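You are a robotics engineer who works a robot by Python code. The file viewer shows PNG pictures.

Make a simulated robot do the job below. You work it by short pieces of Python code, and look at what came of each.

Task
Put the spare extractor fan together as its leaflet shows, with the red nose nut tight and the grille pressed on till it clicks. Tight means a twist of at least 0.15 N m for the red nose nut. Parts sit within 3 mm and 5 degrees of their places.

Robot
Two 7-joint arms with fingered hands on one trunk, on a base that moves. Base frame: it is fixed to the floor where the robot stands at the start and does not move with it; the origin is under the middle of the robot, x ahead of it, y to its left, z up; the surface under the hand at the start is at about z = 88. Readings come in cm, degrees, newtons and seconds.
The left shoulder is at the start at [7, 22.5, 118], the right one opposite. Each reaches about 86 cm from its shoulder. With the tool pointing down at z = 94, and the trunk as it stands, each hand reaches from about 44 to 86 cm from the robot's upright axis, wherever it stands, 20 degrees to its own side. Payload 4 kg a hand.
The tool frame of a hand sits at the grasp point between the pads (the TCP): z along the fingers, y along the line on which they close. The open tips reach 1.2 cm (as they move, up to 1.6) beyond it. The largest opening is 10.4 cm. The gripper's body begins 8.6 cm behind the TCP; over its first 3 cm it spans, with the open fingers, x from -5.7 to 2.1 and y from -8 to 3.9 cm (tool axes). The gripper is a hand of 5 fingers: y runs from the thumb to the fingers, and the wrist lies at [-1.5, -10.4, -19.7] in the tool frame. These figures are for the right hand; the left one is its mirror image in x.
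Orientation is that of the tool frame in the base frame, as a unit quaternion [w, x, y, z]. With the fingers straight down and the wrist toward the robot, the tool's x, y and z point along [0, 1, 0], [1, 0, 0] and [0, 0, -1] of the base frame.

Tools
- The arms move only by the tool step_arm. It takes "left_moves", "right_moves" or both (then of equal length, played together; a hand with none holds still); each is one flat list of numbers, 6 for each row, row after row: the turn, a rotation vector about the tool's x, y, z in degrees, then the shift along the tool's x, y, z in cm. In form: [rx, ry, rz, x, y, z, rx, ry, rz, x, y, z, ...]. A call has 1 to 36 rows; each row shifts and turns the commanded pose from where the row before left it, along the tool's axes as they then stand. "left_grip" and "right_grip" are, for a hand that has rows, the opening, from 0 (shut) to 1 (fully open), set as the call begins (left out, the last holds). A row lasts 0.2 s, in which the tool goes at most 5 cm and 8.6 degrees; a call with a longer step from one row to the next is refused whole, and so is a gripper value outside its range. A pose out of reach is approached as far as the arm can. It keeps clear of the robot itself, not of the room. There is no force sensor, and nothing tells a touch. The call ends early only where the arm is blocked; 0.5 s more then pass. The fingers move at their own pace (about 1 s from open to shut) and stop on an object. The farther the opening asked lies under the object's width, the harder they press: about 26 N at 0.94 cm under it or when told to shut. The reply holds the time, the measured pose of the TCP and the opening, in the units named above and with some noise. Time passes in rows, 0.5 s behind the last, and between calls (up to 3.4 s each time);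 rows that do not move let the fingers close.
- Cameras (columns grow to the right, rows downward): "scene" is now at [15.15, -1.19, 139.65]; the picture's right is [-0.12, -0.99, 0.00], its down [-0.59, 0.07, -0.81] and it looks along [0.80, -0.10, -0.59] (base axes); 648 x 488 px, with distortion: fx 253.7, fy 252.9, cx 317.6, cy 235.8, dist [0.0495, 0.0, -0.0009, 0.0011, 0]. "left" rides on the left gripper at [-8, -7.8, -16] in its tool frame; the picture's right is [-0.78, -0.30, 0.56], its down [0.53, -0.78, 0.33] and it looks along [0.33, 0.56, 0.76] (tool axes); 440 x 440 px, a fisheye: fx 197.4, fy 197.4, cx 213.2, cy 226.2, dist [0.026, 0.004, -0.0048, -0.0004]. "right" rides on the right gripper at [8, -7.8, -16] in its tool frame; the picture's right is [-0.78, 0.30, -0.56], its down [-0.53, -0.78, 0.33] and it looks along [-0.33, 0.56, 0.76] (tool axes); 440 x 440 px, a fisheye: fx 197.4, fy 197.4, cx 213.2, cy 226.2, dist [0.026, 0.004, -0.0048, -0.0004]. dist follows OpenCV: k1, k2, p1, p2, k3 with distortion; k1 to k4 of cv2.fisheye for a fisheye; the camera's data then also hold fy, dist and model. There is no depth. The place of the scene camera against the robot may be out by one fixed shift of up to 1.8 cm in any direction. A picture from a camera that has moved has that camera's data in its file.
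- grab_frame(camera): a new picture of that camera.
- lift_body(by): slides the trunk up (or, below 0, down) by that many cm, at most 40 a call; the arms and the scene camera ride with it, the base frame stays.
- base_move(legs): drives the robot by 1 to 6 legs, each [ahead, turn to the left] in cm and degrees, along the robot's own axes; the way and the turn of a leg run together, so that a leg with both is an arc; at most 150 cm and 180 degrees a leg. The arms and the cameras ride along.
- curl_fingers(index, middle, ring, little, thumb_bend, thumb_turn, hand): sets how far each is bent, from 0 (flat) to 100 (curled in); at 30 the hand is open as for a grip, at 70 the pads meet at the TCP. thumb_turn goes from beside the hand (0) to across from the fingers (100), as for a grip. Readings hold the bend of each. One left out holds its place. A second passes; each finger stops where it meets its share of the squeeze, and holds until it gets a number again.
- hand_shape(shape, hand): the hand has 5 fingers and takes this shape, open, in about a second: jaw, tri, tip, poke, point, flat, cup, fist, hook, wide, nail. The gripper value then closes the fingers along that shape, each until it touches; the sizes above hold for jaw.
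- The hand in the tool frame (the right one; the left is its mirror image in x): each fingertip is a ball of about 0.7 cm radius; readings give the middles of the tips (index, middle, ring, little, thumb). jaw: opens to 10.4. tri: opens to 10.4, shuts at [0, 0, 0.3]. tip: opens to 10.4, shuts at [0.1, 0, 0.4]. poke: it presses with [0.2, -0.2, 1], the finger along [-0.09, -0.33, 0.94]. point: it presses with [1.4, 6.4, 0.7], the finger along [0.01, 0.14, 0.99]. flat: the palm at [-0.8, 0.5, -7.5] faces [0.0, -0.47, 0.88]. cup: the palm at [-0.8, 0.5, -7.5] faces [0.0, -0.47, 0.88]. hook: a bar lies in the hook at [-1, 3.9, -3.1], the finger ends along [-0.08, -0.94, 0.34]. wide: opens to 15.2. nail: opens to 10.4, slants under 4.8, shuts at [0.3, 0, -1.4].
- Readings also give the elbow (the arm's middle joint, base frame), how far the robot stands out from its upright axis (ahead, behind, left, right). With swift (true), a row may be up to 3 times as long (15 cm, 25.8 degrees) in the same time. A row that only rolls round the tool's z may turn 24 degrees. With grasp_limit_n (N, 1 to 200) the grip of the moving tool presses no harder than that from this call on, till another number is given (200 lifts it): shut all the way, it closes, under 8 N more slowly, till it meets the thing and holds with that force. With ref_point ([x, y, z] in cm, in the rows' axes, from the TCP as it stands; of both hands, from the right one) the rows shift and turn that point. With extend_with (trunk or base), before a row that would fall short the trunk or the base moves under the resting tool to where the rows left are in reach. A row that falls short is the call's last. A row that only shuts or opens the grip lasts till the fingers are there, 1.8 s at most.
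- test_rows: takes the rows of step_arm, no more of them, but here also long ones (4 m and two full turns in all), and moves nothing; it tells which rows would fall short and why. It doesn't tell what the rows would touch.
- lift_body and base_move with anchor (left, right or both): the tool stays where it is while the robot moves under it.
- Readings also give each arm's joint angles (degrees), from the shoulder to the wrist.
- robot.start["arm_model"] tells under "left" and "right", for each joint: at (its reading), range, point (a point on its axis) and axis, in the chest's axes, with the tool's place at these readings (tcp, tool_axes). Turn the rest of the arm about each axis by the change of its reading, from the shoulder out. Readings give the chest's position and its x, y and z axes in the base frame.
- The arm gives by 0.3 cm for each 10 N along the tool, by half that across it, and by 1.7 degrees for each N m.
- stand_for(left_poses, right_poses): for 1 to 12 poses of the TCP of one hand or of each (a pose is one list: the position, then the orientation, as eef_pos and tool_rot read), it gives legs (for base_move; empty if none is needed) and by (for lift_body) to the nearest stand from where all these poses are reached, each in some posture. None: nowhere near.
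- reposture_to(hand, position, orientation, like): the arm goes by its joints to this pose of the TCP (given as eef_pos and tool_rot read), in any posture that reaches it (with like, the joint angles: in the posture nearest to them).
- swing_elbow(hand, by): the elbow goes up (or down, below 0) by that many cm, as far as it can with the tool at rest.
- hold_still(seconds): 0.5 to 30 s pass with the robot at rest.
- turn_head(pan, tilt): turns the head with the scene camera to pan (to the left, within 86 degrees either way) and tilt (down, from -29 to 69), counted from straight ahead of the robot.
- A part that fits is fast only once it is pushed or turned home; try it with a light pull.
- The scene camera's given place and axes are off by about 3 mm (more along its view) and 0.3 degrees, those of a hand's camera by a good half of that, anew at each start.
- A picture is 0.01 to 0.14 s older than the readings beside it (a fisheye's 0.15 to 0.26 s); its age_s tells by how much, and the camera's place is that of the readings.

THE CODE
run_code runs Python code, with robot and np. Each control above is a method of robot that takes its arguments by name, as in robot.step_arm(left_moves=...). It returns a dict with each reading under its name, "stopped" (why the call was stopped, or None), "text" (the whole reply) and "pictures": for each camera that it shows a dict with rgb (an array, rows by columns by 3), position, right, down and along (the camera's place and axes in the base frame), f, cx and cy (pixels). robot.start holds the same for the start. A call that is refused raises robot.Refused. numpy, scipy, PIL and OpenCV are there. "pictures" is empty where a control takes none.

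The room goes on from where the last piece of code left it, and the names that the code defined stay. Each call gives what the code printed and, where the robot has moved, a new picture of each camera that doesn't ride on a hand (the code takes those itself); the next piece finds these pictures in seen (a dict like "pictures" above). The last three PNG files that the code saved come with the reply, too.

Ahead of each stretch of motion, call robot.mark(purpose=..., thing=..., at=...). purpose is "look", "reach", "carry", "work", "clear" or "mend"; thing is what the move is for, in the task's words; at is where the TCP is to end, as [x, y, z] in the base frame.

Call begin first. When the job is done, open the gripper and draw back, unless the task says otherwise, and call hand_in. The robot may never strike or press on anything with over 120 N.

Request:
begin()

```text
The code runs in /workdir/runs/start0.
time: 0.0
left_eef_pos: [45.41, 40.8, 119.57]
left_tool_rot: [0.001, 0.707, 0.707, 0.0]
left_opening: 10.38
left_shape: jaw
left_bend: [30.0, 30.0, 30.0, 30.0, 30.0, 97.0]
left_fingertips: [[-0.6, 5.84, 0.34], [1.14, 5.9, 0.41], [2.81, 5.92, -0.01], [4.31, 5.72, -1.83], [-0.02, -5.91, 0.18]]
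left_joint angles: [66.7, 68.7, -16.2, 109.2, 76.7, -109.8, 25.3]
left_elbow: [19.01, 52.91, 114.84]
right_eef_pos: [58.38, -10.07, 117.39]
right_tool_rot: [0.0, 0.707, 0.707, 0.0]
right_opening: 10.35
right_shape: jaw
right_bend: [30.0, 30.0, 30.0, 30.0, 30.0, 97.0]
right_fingertips: [[0.58, 5.8, 0.31], [-1.07, 5.86, 0.39], [-2.83, 5.91, 0.02], [-4.24, 5.71, -1.92], [0.03, -5.88, 0.15]]
right_joint angles: [97.5, 28.3, -65.6, 94.1, -115.4, 100.2, -122.0]
right_elbow: [36.68, -36.57, 122.8]
trunk travel left (down, up): [-67.5, 26.5]
robot x, y, heading: [0.08, 0.01, 0.2]
stands out: [66.0, 27.0, 60.6, 44.1]
chest position: [0.07, 0.04, 118.01]
chest axes: [[1.0, 0.0, -0.0002], [0.0, 1.0, -0.0001], [0.0002, 0.0001, 1.0]]
head pan, tilt: [-6.8, 36.1]
at 0 s; pictures: scene
```

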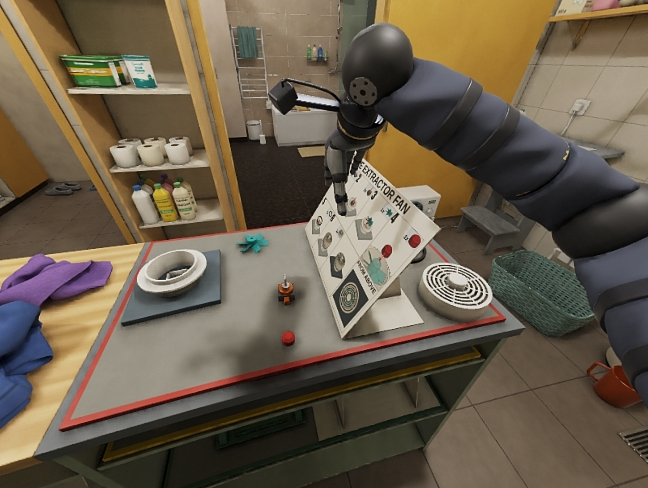

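```python
from PIL import Image
import cv2, json
print(robot.start.keys())
print(json.dumps(robot.start['arm_model'])[:3000])
P={}
for c in ['scene','left','right']:
    r=robot.grab_frame(camera=c)
    print(r.keys())
    p=r['pictures'][c]; P[c]=p
    print({k:v for k,v in p.items() if k!='rgb'})
    im=Image.fromarray(p['rgb']); im=im.resize((im.width*2,im.height*2),Image.LANCZOS); im.save(f'{c}.png')
```

```text
dict_keys(['stopped', 'text', 'time', 'left_eef_pos', 'left_tool_rot', 'left_opening', 'left_shape', 'left_bend', 'left_fingertips', 'left_joint angles', 'left_elbow', 'right_eef_pos', 'right_tool_rot', 'right_opening', 'right_shape', 'right_bend', 'right_fingertips', 'right_joint angles', 'right_elbow', 'trunk travel left (down, up)', 'robot x, y, heading', 'stands out', 'chest position', 'chest axes', 'head pan, tilt', 'pictures', 'arm_model'])
{"left": {"at": [66.68, 68.73, -16.22, 109.2, 76.74, -109.82, 25.31], "range": [[-66.0, 170.0], [-23.0, 147.0], [-147.0, 147.0], [2.0, 144.0], [-164.0, 164.0], [-115.0, 115.0], [-172.0, 172.0]], "point": [[6.98, 15.48, 0.01], [6.98, 22.48, 0.01], [10.28, 31.71, -1.41], [19.21, 53.03, -3.17], [24.96, 50.74, 4.84], [34.97, 42.26, 21.34], [38.29, 42.26, 16.94]], "axis": [[0.0, -1.0, -0.0001], [0.3958, -0.0001, 0.9184], [-0.3332, -0.9319, 0.1435], [0.7112, -0.3483, -0.6107], [-0.475, 0.4023, -0.7826], [-0.3414, -0.904, -0.2574], [-0.6019, -0.0001, 0.7986]], "slides": [false, false, false, false, false, false, false], "tcp": [45.42, 40.76, 1.61], "tool_axes": [[0.0, 1.0, 0.0001], [1.0, 0.0, 0.0001], [0.0001, 0.0001, -1.0]]}, "right": {"at": [97.5, 28.26, -65.62, 94.15, -115.39, 100.25, -122.01], "range": [[-66.0, 170.0], [-23.0, 147.0], [-147.0, 147.0], [2.0, 144.0], [-164.0, 164.0], [-115.0, 115.0], [-172.0, 172.0]], "point":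 [[6.98, -15.52, 0.01], [6.98, -22.52, 0.01], [15.62, -27.2, 1.14], [36.54, -36.53, 4.73], [41.41, -29.09, 9.56], [47.93, -11.5, 19.17], [51.24, -11.5, 14.78]], "axis": [[0.0, -1.0, -0.0001], [0.1307, 0.0001, -0.9914], [0.8733, -0.4734, 0.1151], [-0.3128, -0.3638, 0.8774], [0.3094, 0.8343, 0.4562], [-0.6771, 0.5302, -0.5104], [0.602, 0.0002, -0.7985]], "slides": [false, false, false, false, false, false, false], "tcp": [58.38, -9.99, -0.55], "tool_axes": [[0.0, 1.0, 0.0002], [1.0, 0.0, 0.0002], [0.0002, 0.0002, -1.0]]}}
dict_keys(['stopped', 'text', 'taken', 'pictures'])
{'position': array([ 15.15,  -1.19, 139.65]), 'right': array([-1.181e-01, -9.930e-01,  1.000e-04]), 'down': array([-0.5853,  0.0695, -0.8078]), 'along': array([ 0.8022, -0.0955, -0.5894]), 'f': 253.7, 'cx': 317.6, 'cy': 235.8, 'fy': 252.9, 'dist': array([ 0.0495,  0.    , -0.0009,  0.0011,  0.    ]), 'model': 'radial', 'age_s': 0.034}
dict_keys(['stopped', 'text', 'taken', 'pictures'])
{'position': array([ 37.52,  32.85, 135.52]), 'right': array([-0.2962, -0.7769, -0.5556]), 'down': array([-0.7773,  0.5341, -0.3323]), 'along': array([ 0.555 ,  0.3334, -0.7621]), 'f': 197.4, 'cx': 213.2, 'cy': 226.2, 'fy': 197.4, 'dist': array([ 0.026 ,  0.004 , -0.0048, -0.0004]), 'model': 'fisheye', 'age_s': 0.175}
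dict_keys(['stopped', 'text', 'taken', 'pictures'])
{'position': array([ 50.6 ,  -1.88, 133.35]), 'right': array([ 0.2956, -0.7764,  0.5566]), 'down': array([-0.7768, -0.5345, -0.333 ]), 'along': array([ 0.556 , -0.334 , -0.7611]), 'f': 197.4, 'cx': 213.2, 'cy': 226.2, 'fy': 197.4, 'dist': array([ 0.026 ,  0.004 , -0.0048, -0.0004]), 'model': 'fisheye', 'age_s': 0.19}
at 0 s; pictures: scene.png, left.png, right.png
```

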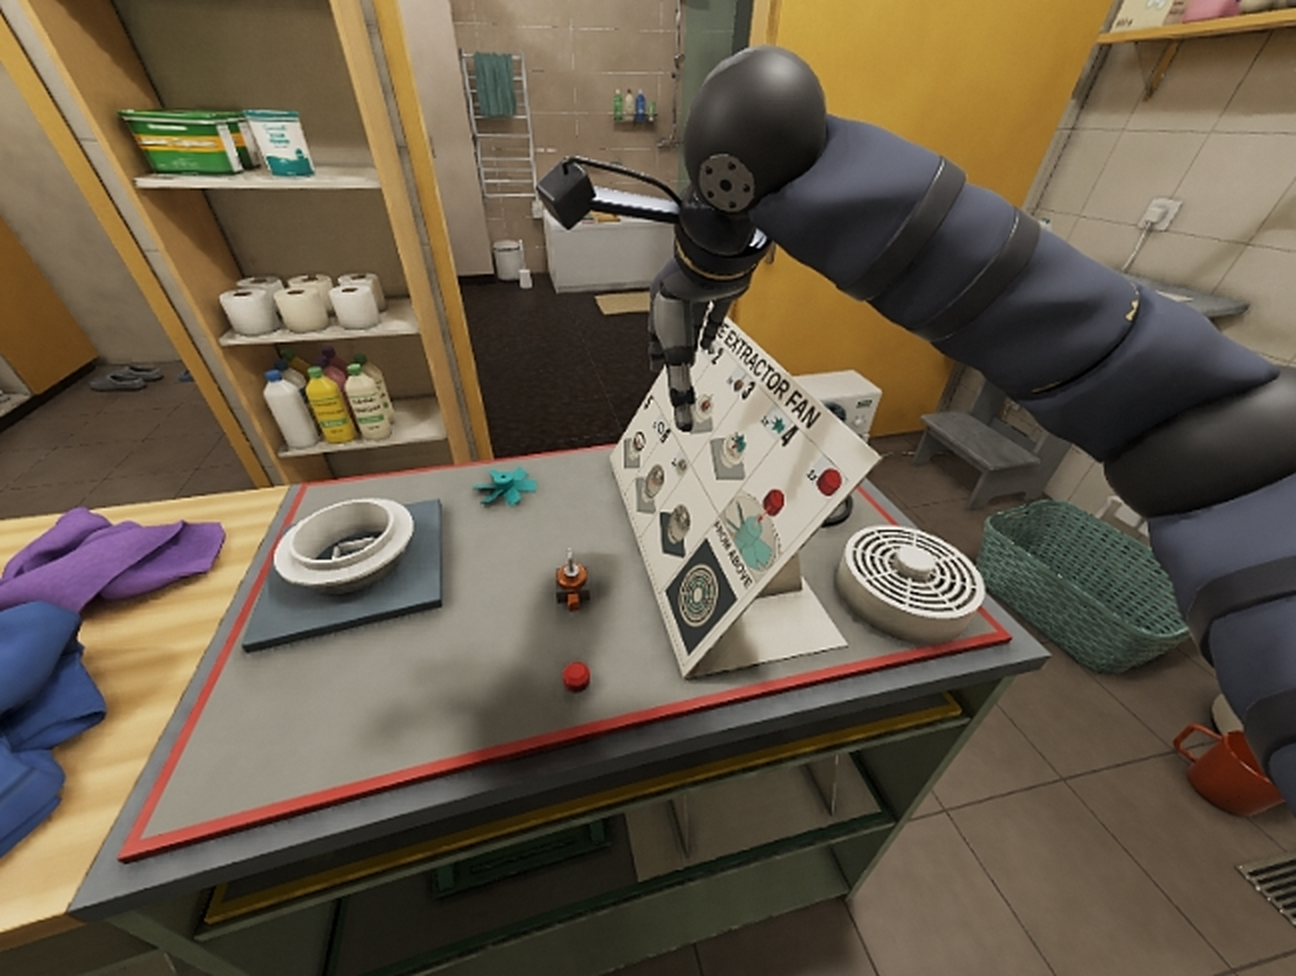

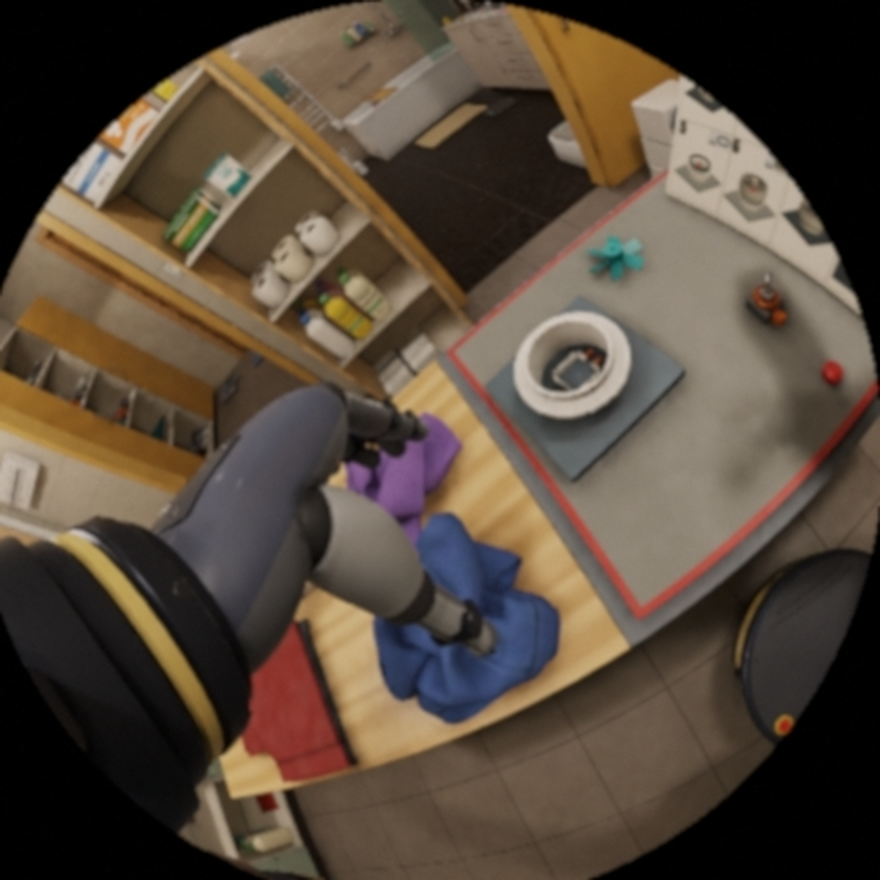

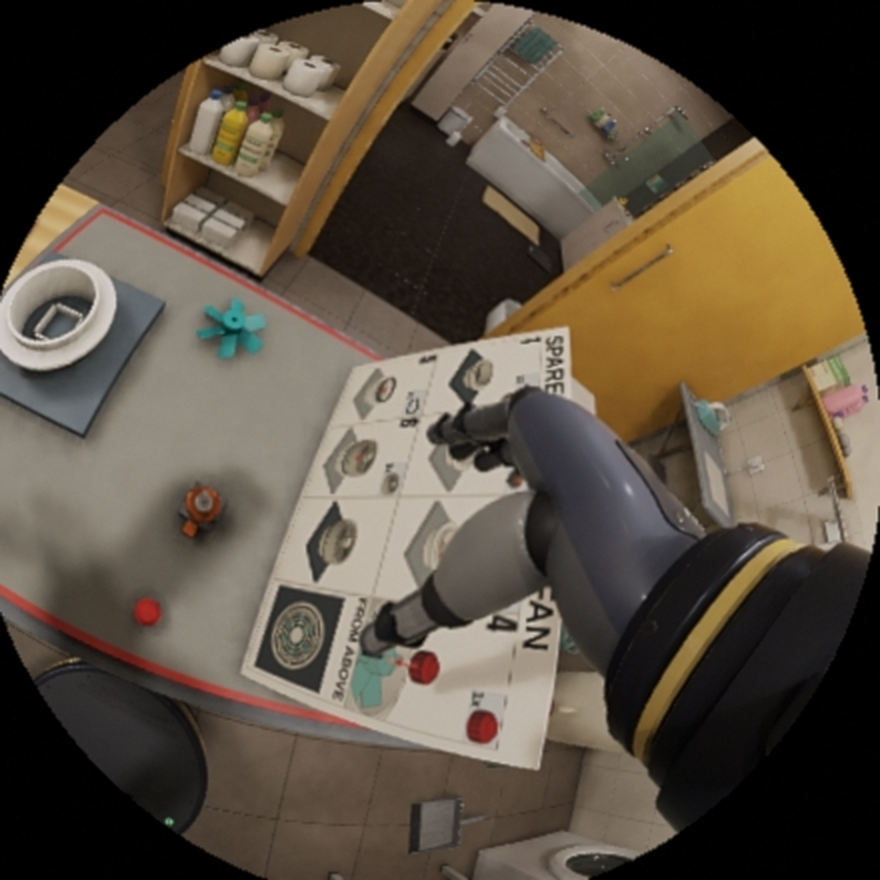

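```python
from scipy.spatial.transform import Rotation as Rot
from scipy.optimize import least_squares
np.set_printoptions(precision=2,suppress=True,linewidth=160)
def grab(c,n=6):
    ps=[robot.grab_frame(camera=c)['pictures'][c] for i in range(n)]
    p=dict(ps[-1]); p['rgb']=np.clip(np.mean([q['rgb'].astype(float) for q in ps],0)+.5,0,255).astype(np.uint8)
    for k in ['position','right','down','along']:
        p[k]=np.mean([np.array(q[k],float) for q in ps],0)
    return p
def CR(p):
    M=np.array([p['right'],p['down'],p['along']],float)
    u,s,v=np.linalg.svd(M); return u@v
def proj(p,X):
    X=np.asarray(X,float); sh=X.shape[:-1]
    Y=(X.reshape(-1,3)-p['position'])@CR(p).T
    d=p['dist']
    if p['model']=='fisheye':
        r=np.hypot(Y[:,0],Y[:,1])+1e-12; th=np.arctan2(r,Y[:,2])
        td=th*(1+d[0]*th**2+d[1]*th**4+d[2]*th**6+d[3]*th**8)
        x=Y[:,0]/r*td; y=Y[:,1]/r*td
    else:
        a=Y[:,0]/Y[:,2]; b=Y[:,1]/Y[:,2]; r2=a*a+b*b
        k=1+d[0]*r2+d[1]*r2**2+d[4]*r2**3
        x=a*k+2*d[2]*a*b+d[3]*(r2+2*a*a); y=b*k+d[2]*(r2+2*b*b)+2*d[3]*a*b
    return np.stack([x*p['f']+p['cx'],y*p['fy']+p['cy']],-1).reshape(sh+(2,))
def ray(p,uv):
    x=(uv[0]-p['cx'])/p['f']; y=(uv[1]-p['cy'])/p['fy']; d=p['dist']
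    if p['model']=='fisheye':
        td=np.hypot(x,y)+1e-12; th=td
        for i in range(30): th=td/(1+d[0]*th**2+d[1]*th**4+d[2]*th**6+d[3]*th**8)
        v=np.array([x/td*np.sin(th),y/td*np.sin(th),np.cos(th)])
    else:
        a,b=x,y
        for i in range(30):
            r2=a*a+b*b;k=1+d[0]*r2+d[1]*r2**2+d[4]*r2**3
            a,b=(x-2*d[2]*a*b-d[3]*(r2+2*a*a))/k,(y-d[2]*(r2+2*b*b)-2*d[3]*a*b)/k
        v=np.array([a,b,1.]);v/=np.linalg.norm(v)
    return CR(p).T@v
def onz(p,uv,z):
    v=ray(p,uv); return p['position']+v*(z-p['position'][2])/v[2]
def tri(obs):
    A=np.zeros((3,3));b=np.zeros(3)
    for p,uv in obs:
        v=ray(p,uv);M=np.eye(3)-np.outer(v,v);A+=M;b+=M@p['position']
    X=np.linalg.solve(A,b)
    return X,[np.round(proj(p,X)-uv,1).tolist() for p,uv in obs]
def plane_img(p,o,ex,ey,w,h,s):
    u,v=np.meshgrid(np.arange(int(w*s))/s,np.arange(int(h*s))/s)
    X=np.array(o)+u[...,None]*np.array(ex)+v[...,None]*np.array(ey)
    m=proj(p,X).astype(np.float32)
    return cv2.remap(p['rgb'],m[...,0],m[...,1],cv2.INTER_CUBIC)
def crop(p,x0,y0,x1,y1,s=8,grid=10):
    u,v=np.meshgrid(x0+np.arange(int((x1-x0)*s))/s,y0+np.arange(int((y1-y0)*s))/s)
    im=cv2.remap(p['rgb'],u.astype(np.float32),v.astype(np.float32),cv2.INTER_CUBIC)
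    if grid:
        for x in range(int(np.ceil(x0/grid))*grid,int(x1),grid):
            cv2.line(im,(int((x-x0)*s),0),(int((x-x0)*s),8),(255,255,0),1);cv2.putText(im,str(x),(int((x-x0)*s)-10,20),0,.35,(255,255,0),1)
        for y in range(int(np.ceil(y0/grid))*grid,int(y1),grid):
            cv2.line(im,(0,int((y-y0)*s)),(8,int((y-y0)*s)),(255,255,0),1);cv2.putText(im,str(y),(10,int((y-y0)*s)+4),0,.35,(255,255,0),1)
    return im
def save(im,n): Image.fromarray(im).save(n+'.png')
S0=grab('scene',10);L0=grab('left',10);R0=grab('right',10)
for nm,a,b in [('lf near bottom',(342.5,338),(121,335.5)),('lf far bottom',(305.5,228.5),(177,183.5)),('lf near top',(439.5,228.5),(269.5,384.5)),('nut',(288,337),(73.5,305)),('imp',(252.5,238.5),(117,159.5)),('shaft',(285,275),(103,247)),('plate',(220.5,301),(42,216))]:
    print(nm,tri([(S0,a),(R0,b)]))
save(crop(S0,290,140,460,350,5),'a');save(crop(R0,110,150,300,400,4),'b');save(crop(S0,110,220,320,360,6),'c')
```

```text
lf near bottom (array([ 46.28, -10.53,  88.53]), [[0.7, -0.2], [-0.7, -0.3]])
lf far bottom (array([87.33, -5.62, 90.1 ]), [[0.1, -0.0], [-0.1, -0.1]])
lf near top (array([ 47.73, -25.45, 115.4 ]), [[-0.3, 0.3], [0.5, 0.0]])
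nut (array([47.49,  1.19, 89.16]), [[1.1, -0.1], [-1.0, -0.6]])
imp (array([81.16, 11.35, 91.77]), [[0.7, 0.2], [-0.5, -0.6]])
shaft (array([59.88,  1.18, 95.65]), [[1.1, -0.0], [-1.1, -0.8]])
plate (array([59.41, 17.51, 88.97]), [[1.4, 0.3], [-1.0, -1.1]])
at 0 s; pictures: a.png, b.png, c.png
```

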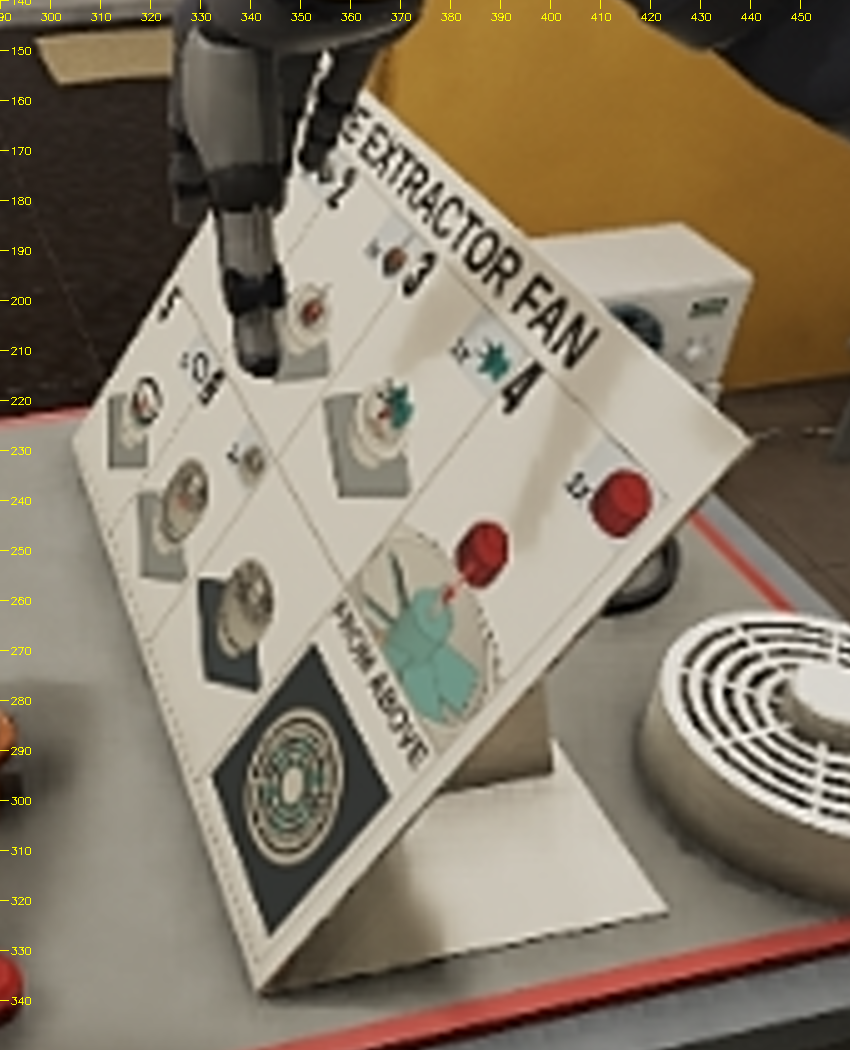

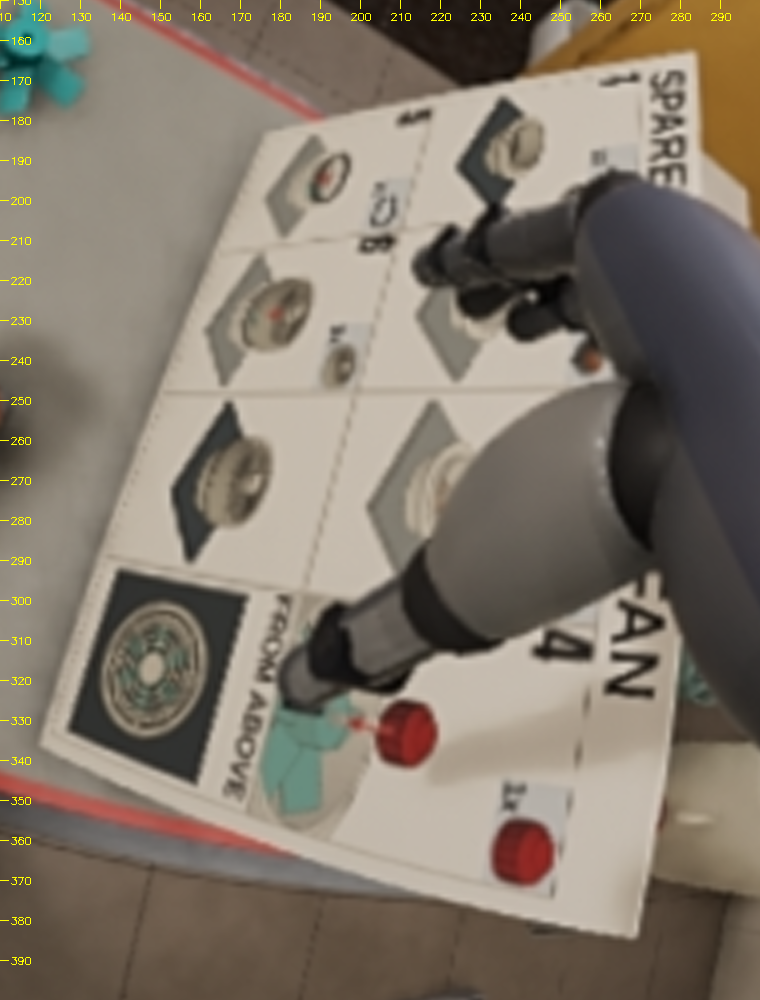

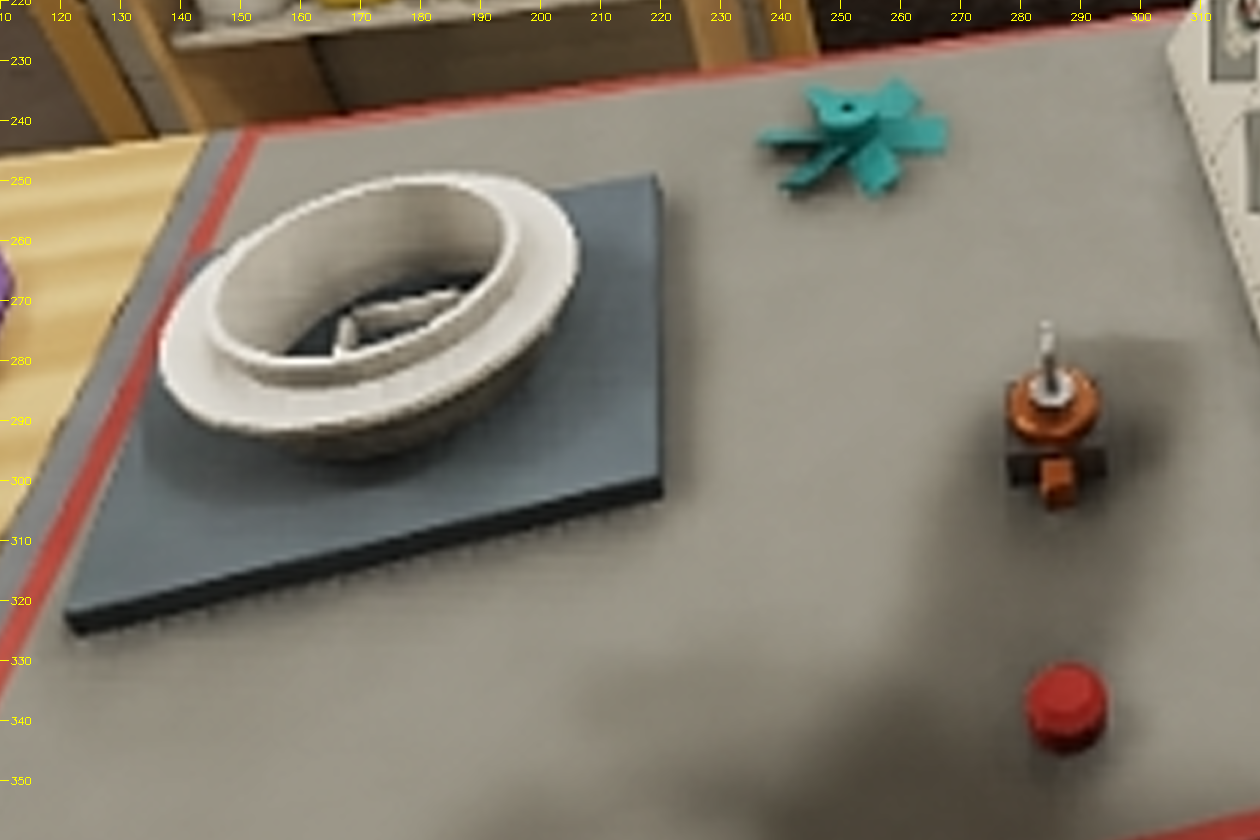

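```python
A=np.array([46.28,-10.53,88.53]);B=np.array([87.33,-5.62,88.8]);C=np.array([47.73,-25.45,115.4])
ex=(A-B)/np.linalg.norm(A-B);ey=(A-C)-ex*((A-C)@ex);ey/=np.linalg.norm(ey)
LF=(B-ey*32-ex*3,ex,ey)
save(np.vstack([plane_img(p,*LF,47,34,18) for p in (S0,R0)]),'a')
save(np.hstack([crop(L0,235,135,350,245,6),crop(R0,-5,115,90,225,6)]),'b')
save(np.hstack([crop(L0,360,120,430,200,8),crop(R0,60,230,130,310,8)]),'c')
```

```text
at 0 s; pictures: a.png, b.png, c.png
```

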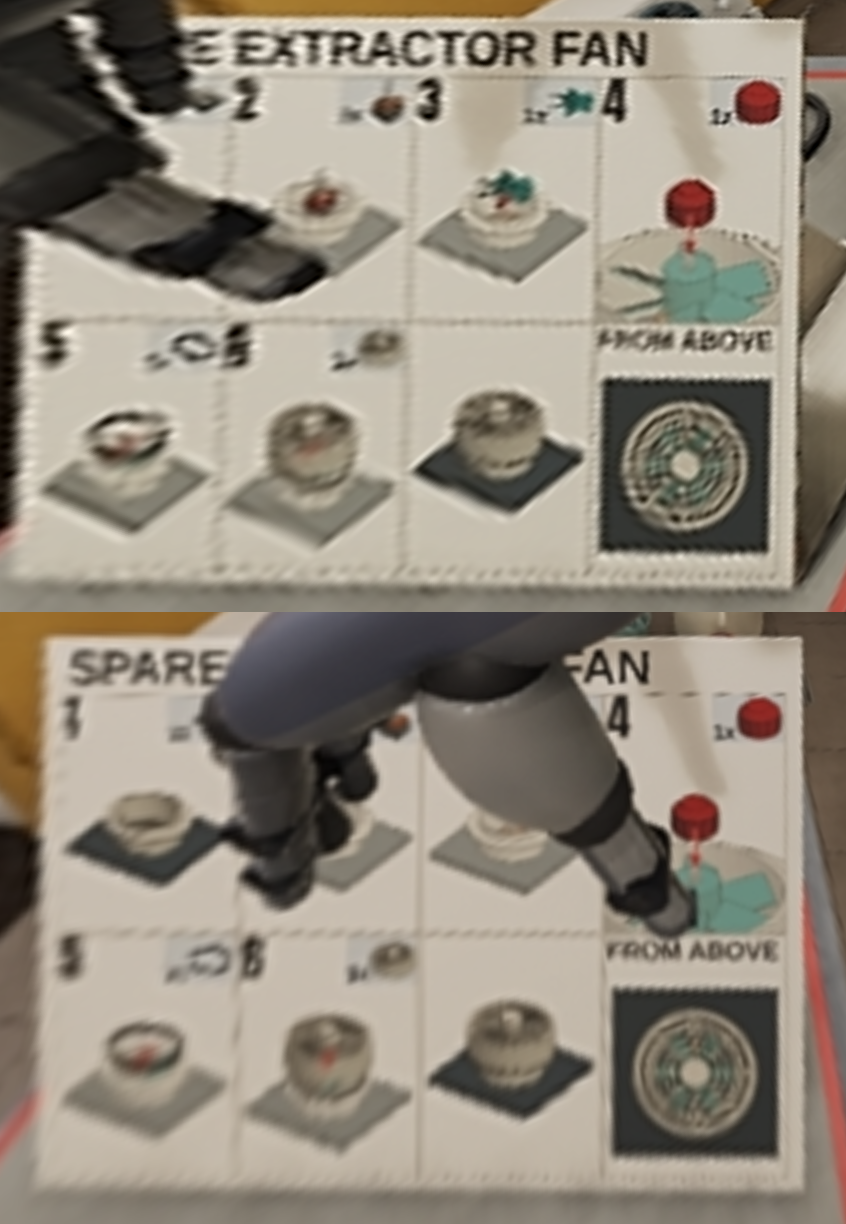

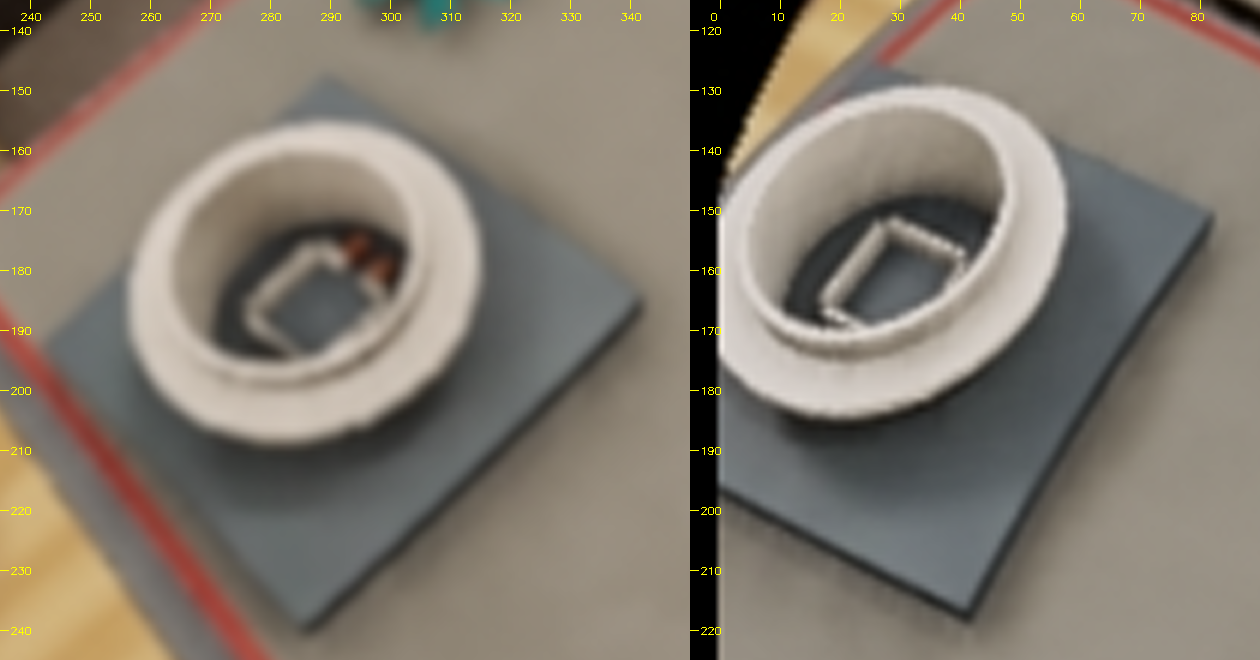

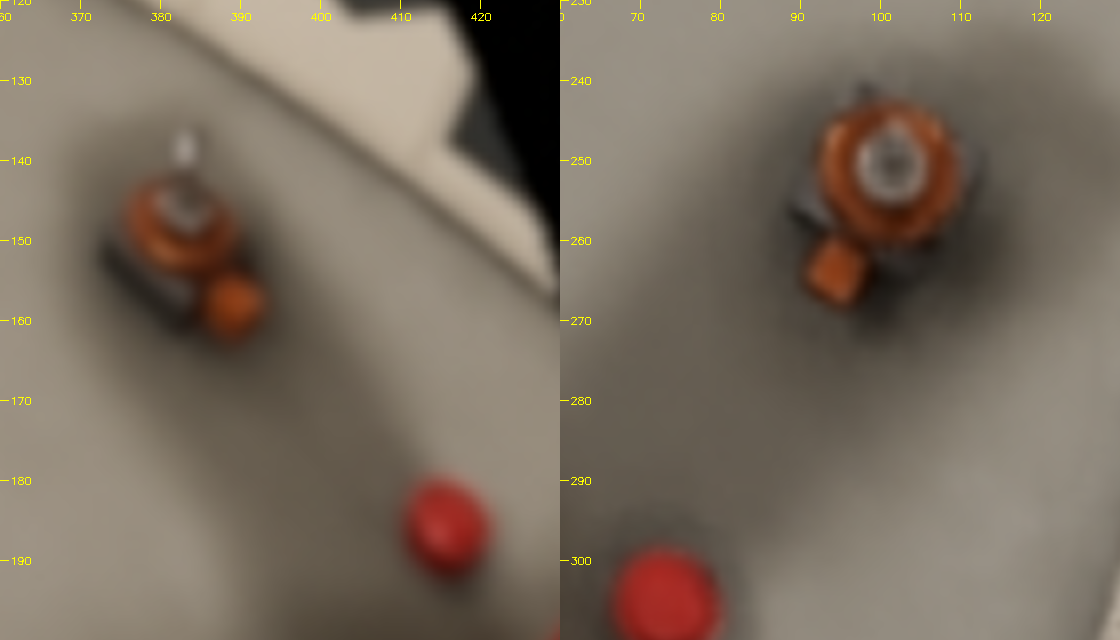

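```python
# scene-camera shift from common points
pts=[('plate NR top',(220.2,298.7),(341.8,185.3),(41.6,216.0)),
('plate FR top',(219,249),(289.3,147),(82,150.3)),
('plate NL top',(120.5,322),(286,239),None),
('tape FL',(151.5,242),(225.5,176.5),(51,105)),
('tape NL',(62,429),(321,307),None),
('nut',(287.7,337.8),(415.7,186),(73.3,305.2)),
('shaft',(284.3,274.3),(383,137.5),None),
('lf nb',(342,338.5),None,(120.3,336)),
('lf fb',(304.3,228.5),(333.5,97),(176.3,182.8)),
('lf nt',(440,228),None,(269.3,384.5)),
('imp',(251,237.8),(308.5,122.5),(117,159.5)),
]
for nm,a,b,c in pts:
    o=[(p,u) for p,u in zip((S0,L0,R0),(a,b,c)) if u]
    print(nm,tri(o), tri(o[1:]) if len(o)==3 else '')
def top(p,c,z,w=24,s=25,grid=1):
    im=plane_img(p,[c[0]+w/2,c[1]+w/2,z],[0,-1,0],[-1,0,0],w,w,s)
    for k in range(int(np.ceil(c[1]-w/2)),int(c[1]+w/2)+1):
        if k%grid==0:
            x=int((c[1]+w/2-k)*s);cv2.line(im,(x,0),(x,6),(255,255,0),1);cv2.putText(im,str(k),(x-7,17),0,.33,(255,255,0),1)
    for k in range(int(np.ceil(c[0]-w/2)),int(c[0]+w/2)+1):
        if k%grid==0:
            y=int((c[0]+w/2-k)*s);cv2.line(im,(0,y),(6,y),(255,255,0),1);cv2.putText(im,str(k),(8,y+4),0,.33,(255,255,0),1)
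    return im
save(np.hstack([top(p,(68,29),89.5,30,18,2) for p in (S0,L0,R0)]),'a')
save(np.hstack([top(p,(68,29),96,30,18,2) for p in (S0,L0,R0)]),'b')
save(top(S0,(65,0),88,110,10,5),'c')
```

```text
plate NR top (array([58.87, 17.02, 90.39]), [[2.0, 0.3], [-0.7, -0.5], [-1.8, -0.5]]) (array([59.02, 16.79, 89.86]), [[-0.4, -0.3], [-0.1, 0.5]])
plate FR top (array([77.86, 20.68, 91.1 ]), [[1.9, 0.1], [-0.2, 0.2], [-1.3, -1.1]]) (array([78.18, 20.46, 90.65]), [[0.2, 0.2], [0.1, -0.3]])
plate NL top (array([53.98, 36.03, 92.37]), [[1.3, -1.5], [0.0, 1.4]]) 
tape FL (array([85.66, 42.57, 89.37]), [[3.1, 1.2], [-0.9, -0.4], [-1.5, -1.2]]) (array([86.27, 42.57, 88.45]), [[-0.1, -0.1], [-0.1, 0.2]])
tape NL (array([36.72, 36.5 , 89.88]), [[5.2, -4.7], [-0.3, 3.0]]) 
nut (array([47.27,  1.12, 89.62]), [[1.7, -1.2], [-0.6, 0.6], [-1.2, 0.3]]) (array([47.37,  0.9 , 89.63]), [[-0.3, -0.2], [-0.0, 0.5]])
shaft (array([59.75,  1.62, 95.94]), [[-0.1, 0.3], [-0.1, -0.3]]) 
lf nb (array([ 46.13, -10.4 ,  88.62]), [[0.8, -0.2], [-0.7, -0.3]]) 
lf fb (array([86.98, -5.27, 90.18]), [[0.4, 0.4], [-0.8, -1.0], [-0.9, 0.6]]) (array([87.28, -5.48, 89.75]), [[-0.7, -0.6], [-0.4, 1.1]])
lf nt (array([ 47.74, -25.47, 115.43]), [[-0.6, 0.6], [1.0, 0.1]]) 
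imp (array([80.04, 11.18, 92.99]), [[1.9, -0.2], [-0.5, -0.0], [-1.7, -0.6]]) (array([80.45, 10.85, 92.55]), [[-0.2, -0.1], [-0.1, 0.3]])
at 0 s; pictures: a.png, b.png, c.png
```

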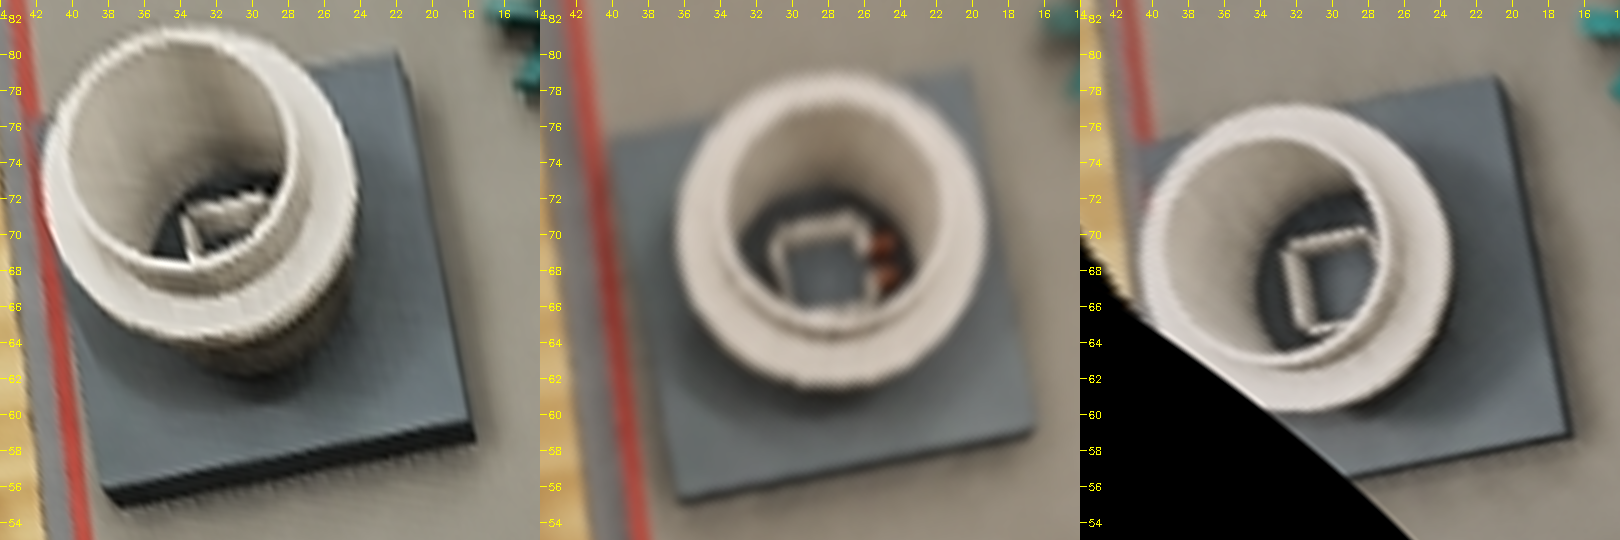

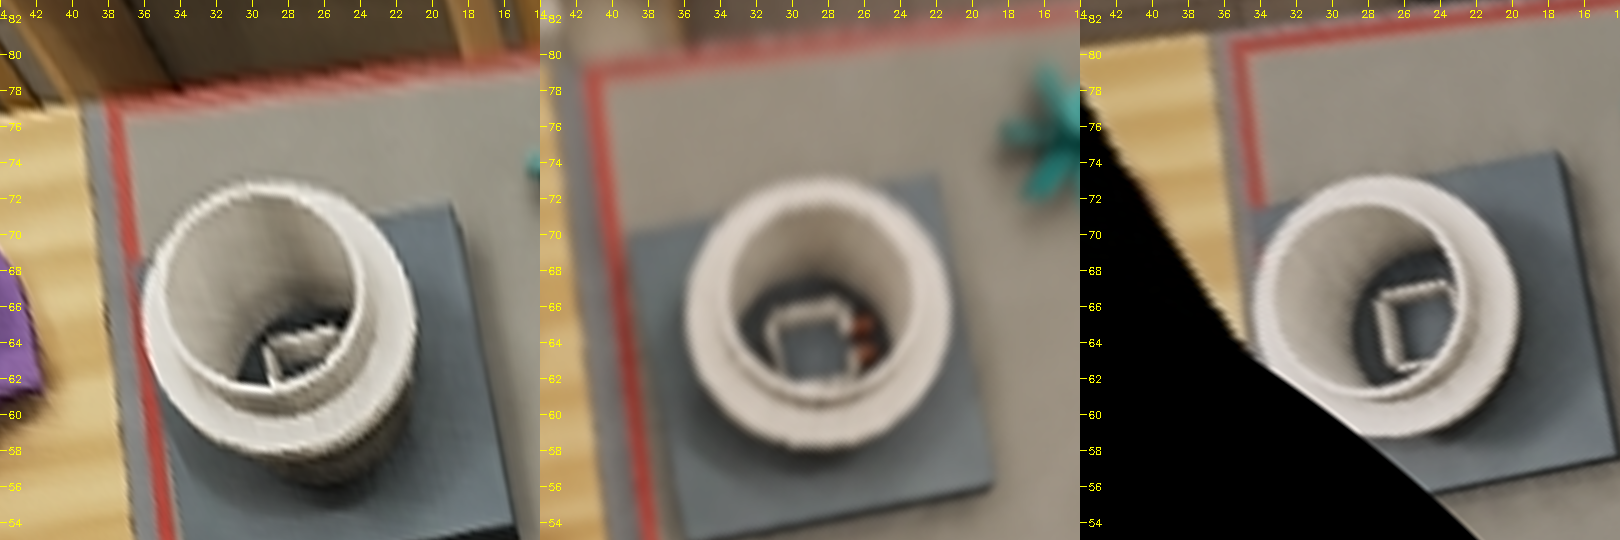

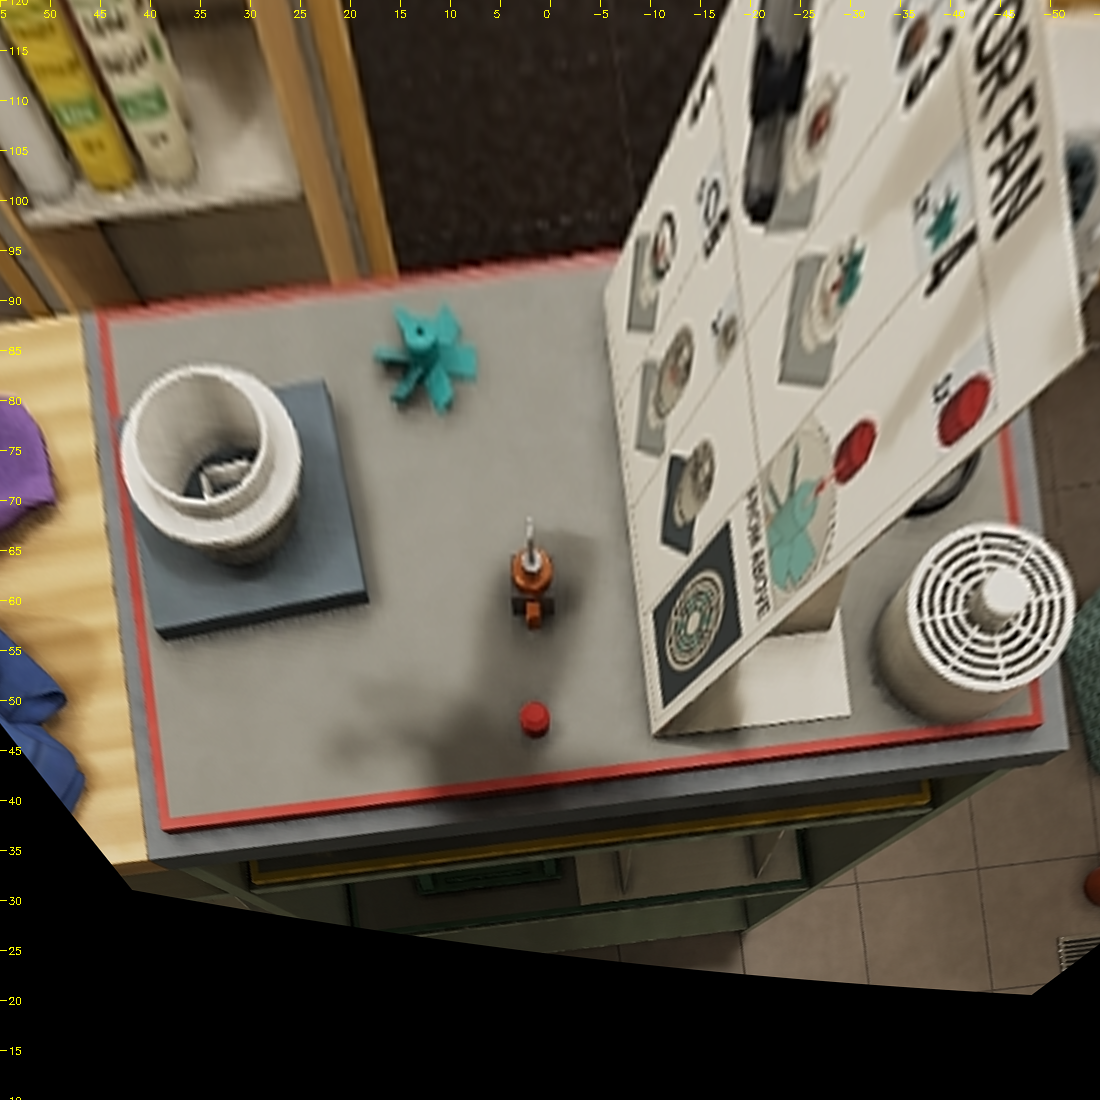

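```python
save(np.hstack([crop(S0,270,268,302,310,20,5),crop(L0,368,130,400,172,20,5)]),'a')
save(np.hstack([crop(S0,232,225,272,260,20,5),crop(R0,95,145,135,180,20,5)]),'b')
save(np.hstack([crop(S0,400,235,505,330,8,10)]),'c')
# offset of scene camera from L/R triangulated points
good=[p for p in pts if p[2] and p[3] and p[0] not in('lf fb',)]
def res(x):
    q=dict(S0);q['position']=S0['position']+x[:3]
    r=[]
    for nm,a,b,c in good:
        X,_=tri([(L0,b),(R0,c)]); r+=list(proj(q,X)-a)
    return np.array(r+list(x*0.5))
s=least_squares(res,np.zeros(3));print(s.x,s.fun)
print(robot.test_rows(left_moves=[0,0,88,0,0,0])['text'])
```

```text
[ 0.96 -0.53 -1.23] [-0.54  1.2  -0.22 -0.49  0.44  1.25 -0.08 -0.75  0.63 -1.12  0.48 -0.26 -0.61]
every row is in reach
left fingertips at the last pose, as now bent (base frame): [[45.0, 35.0, 119.3], [46.7, 34.9, 119.2], [48.5, 34.9, 119.6], [49.9, 35.2, 121.5], [45.2, 46.7, 119.4]]
at 0 s; pictures: scene, a.png, b.png, c.png
```

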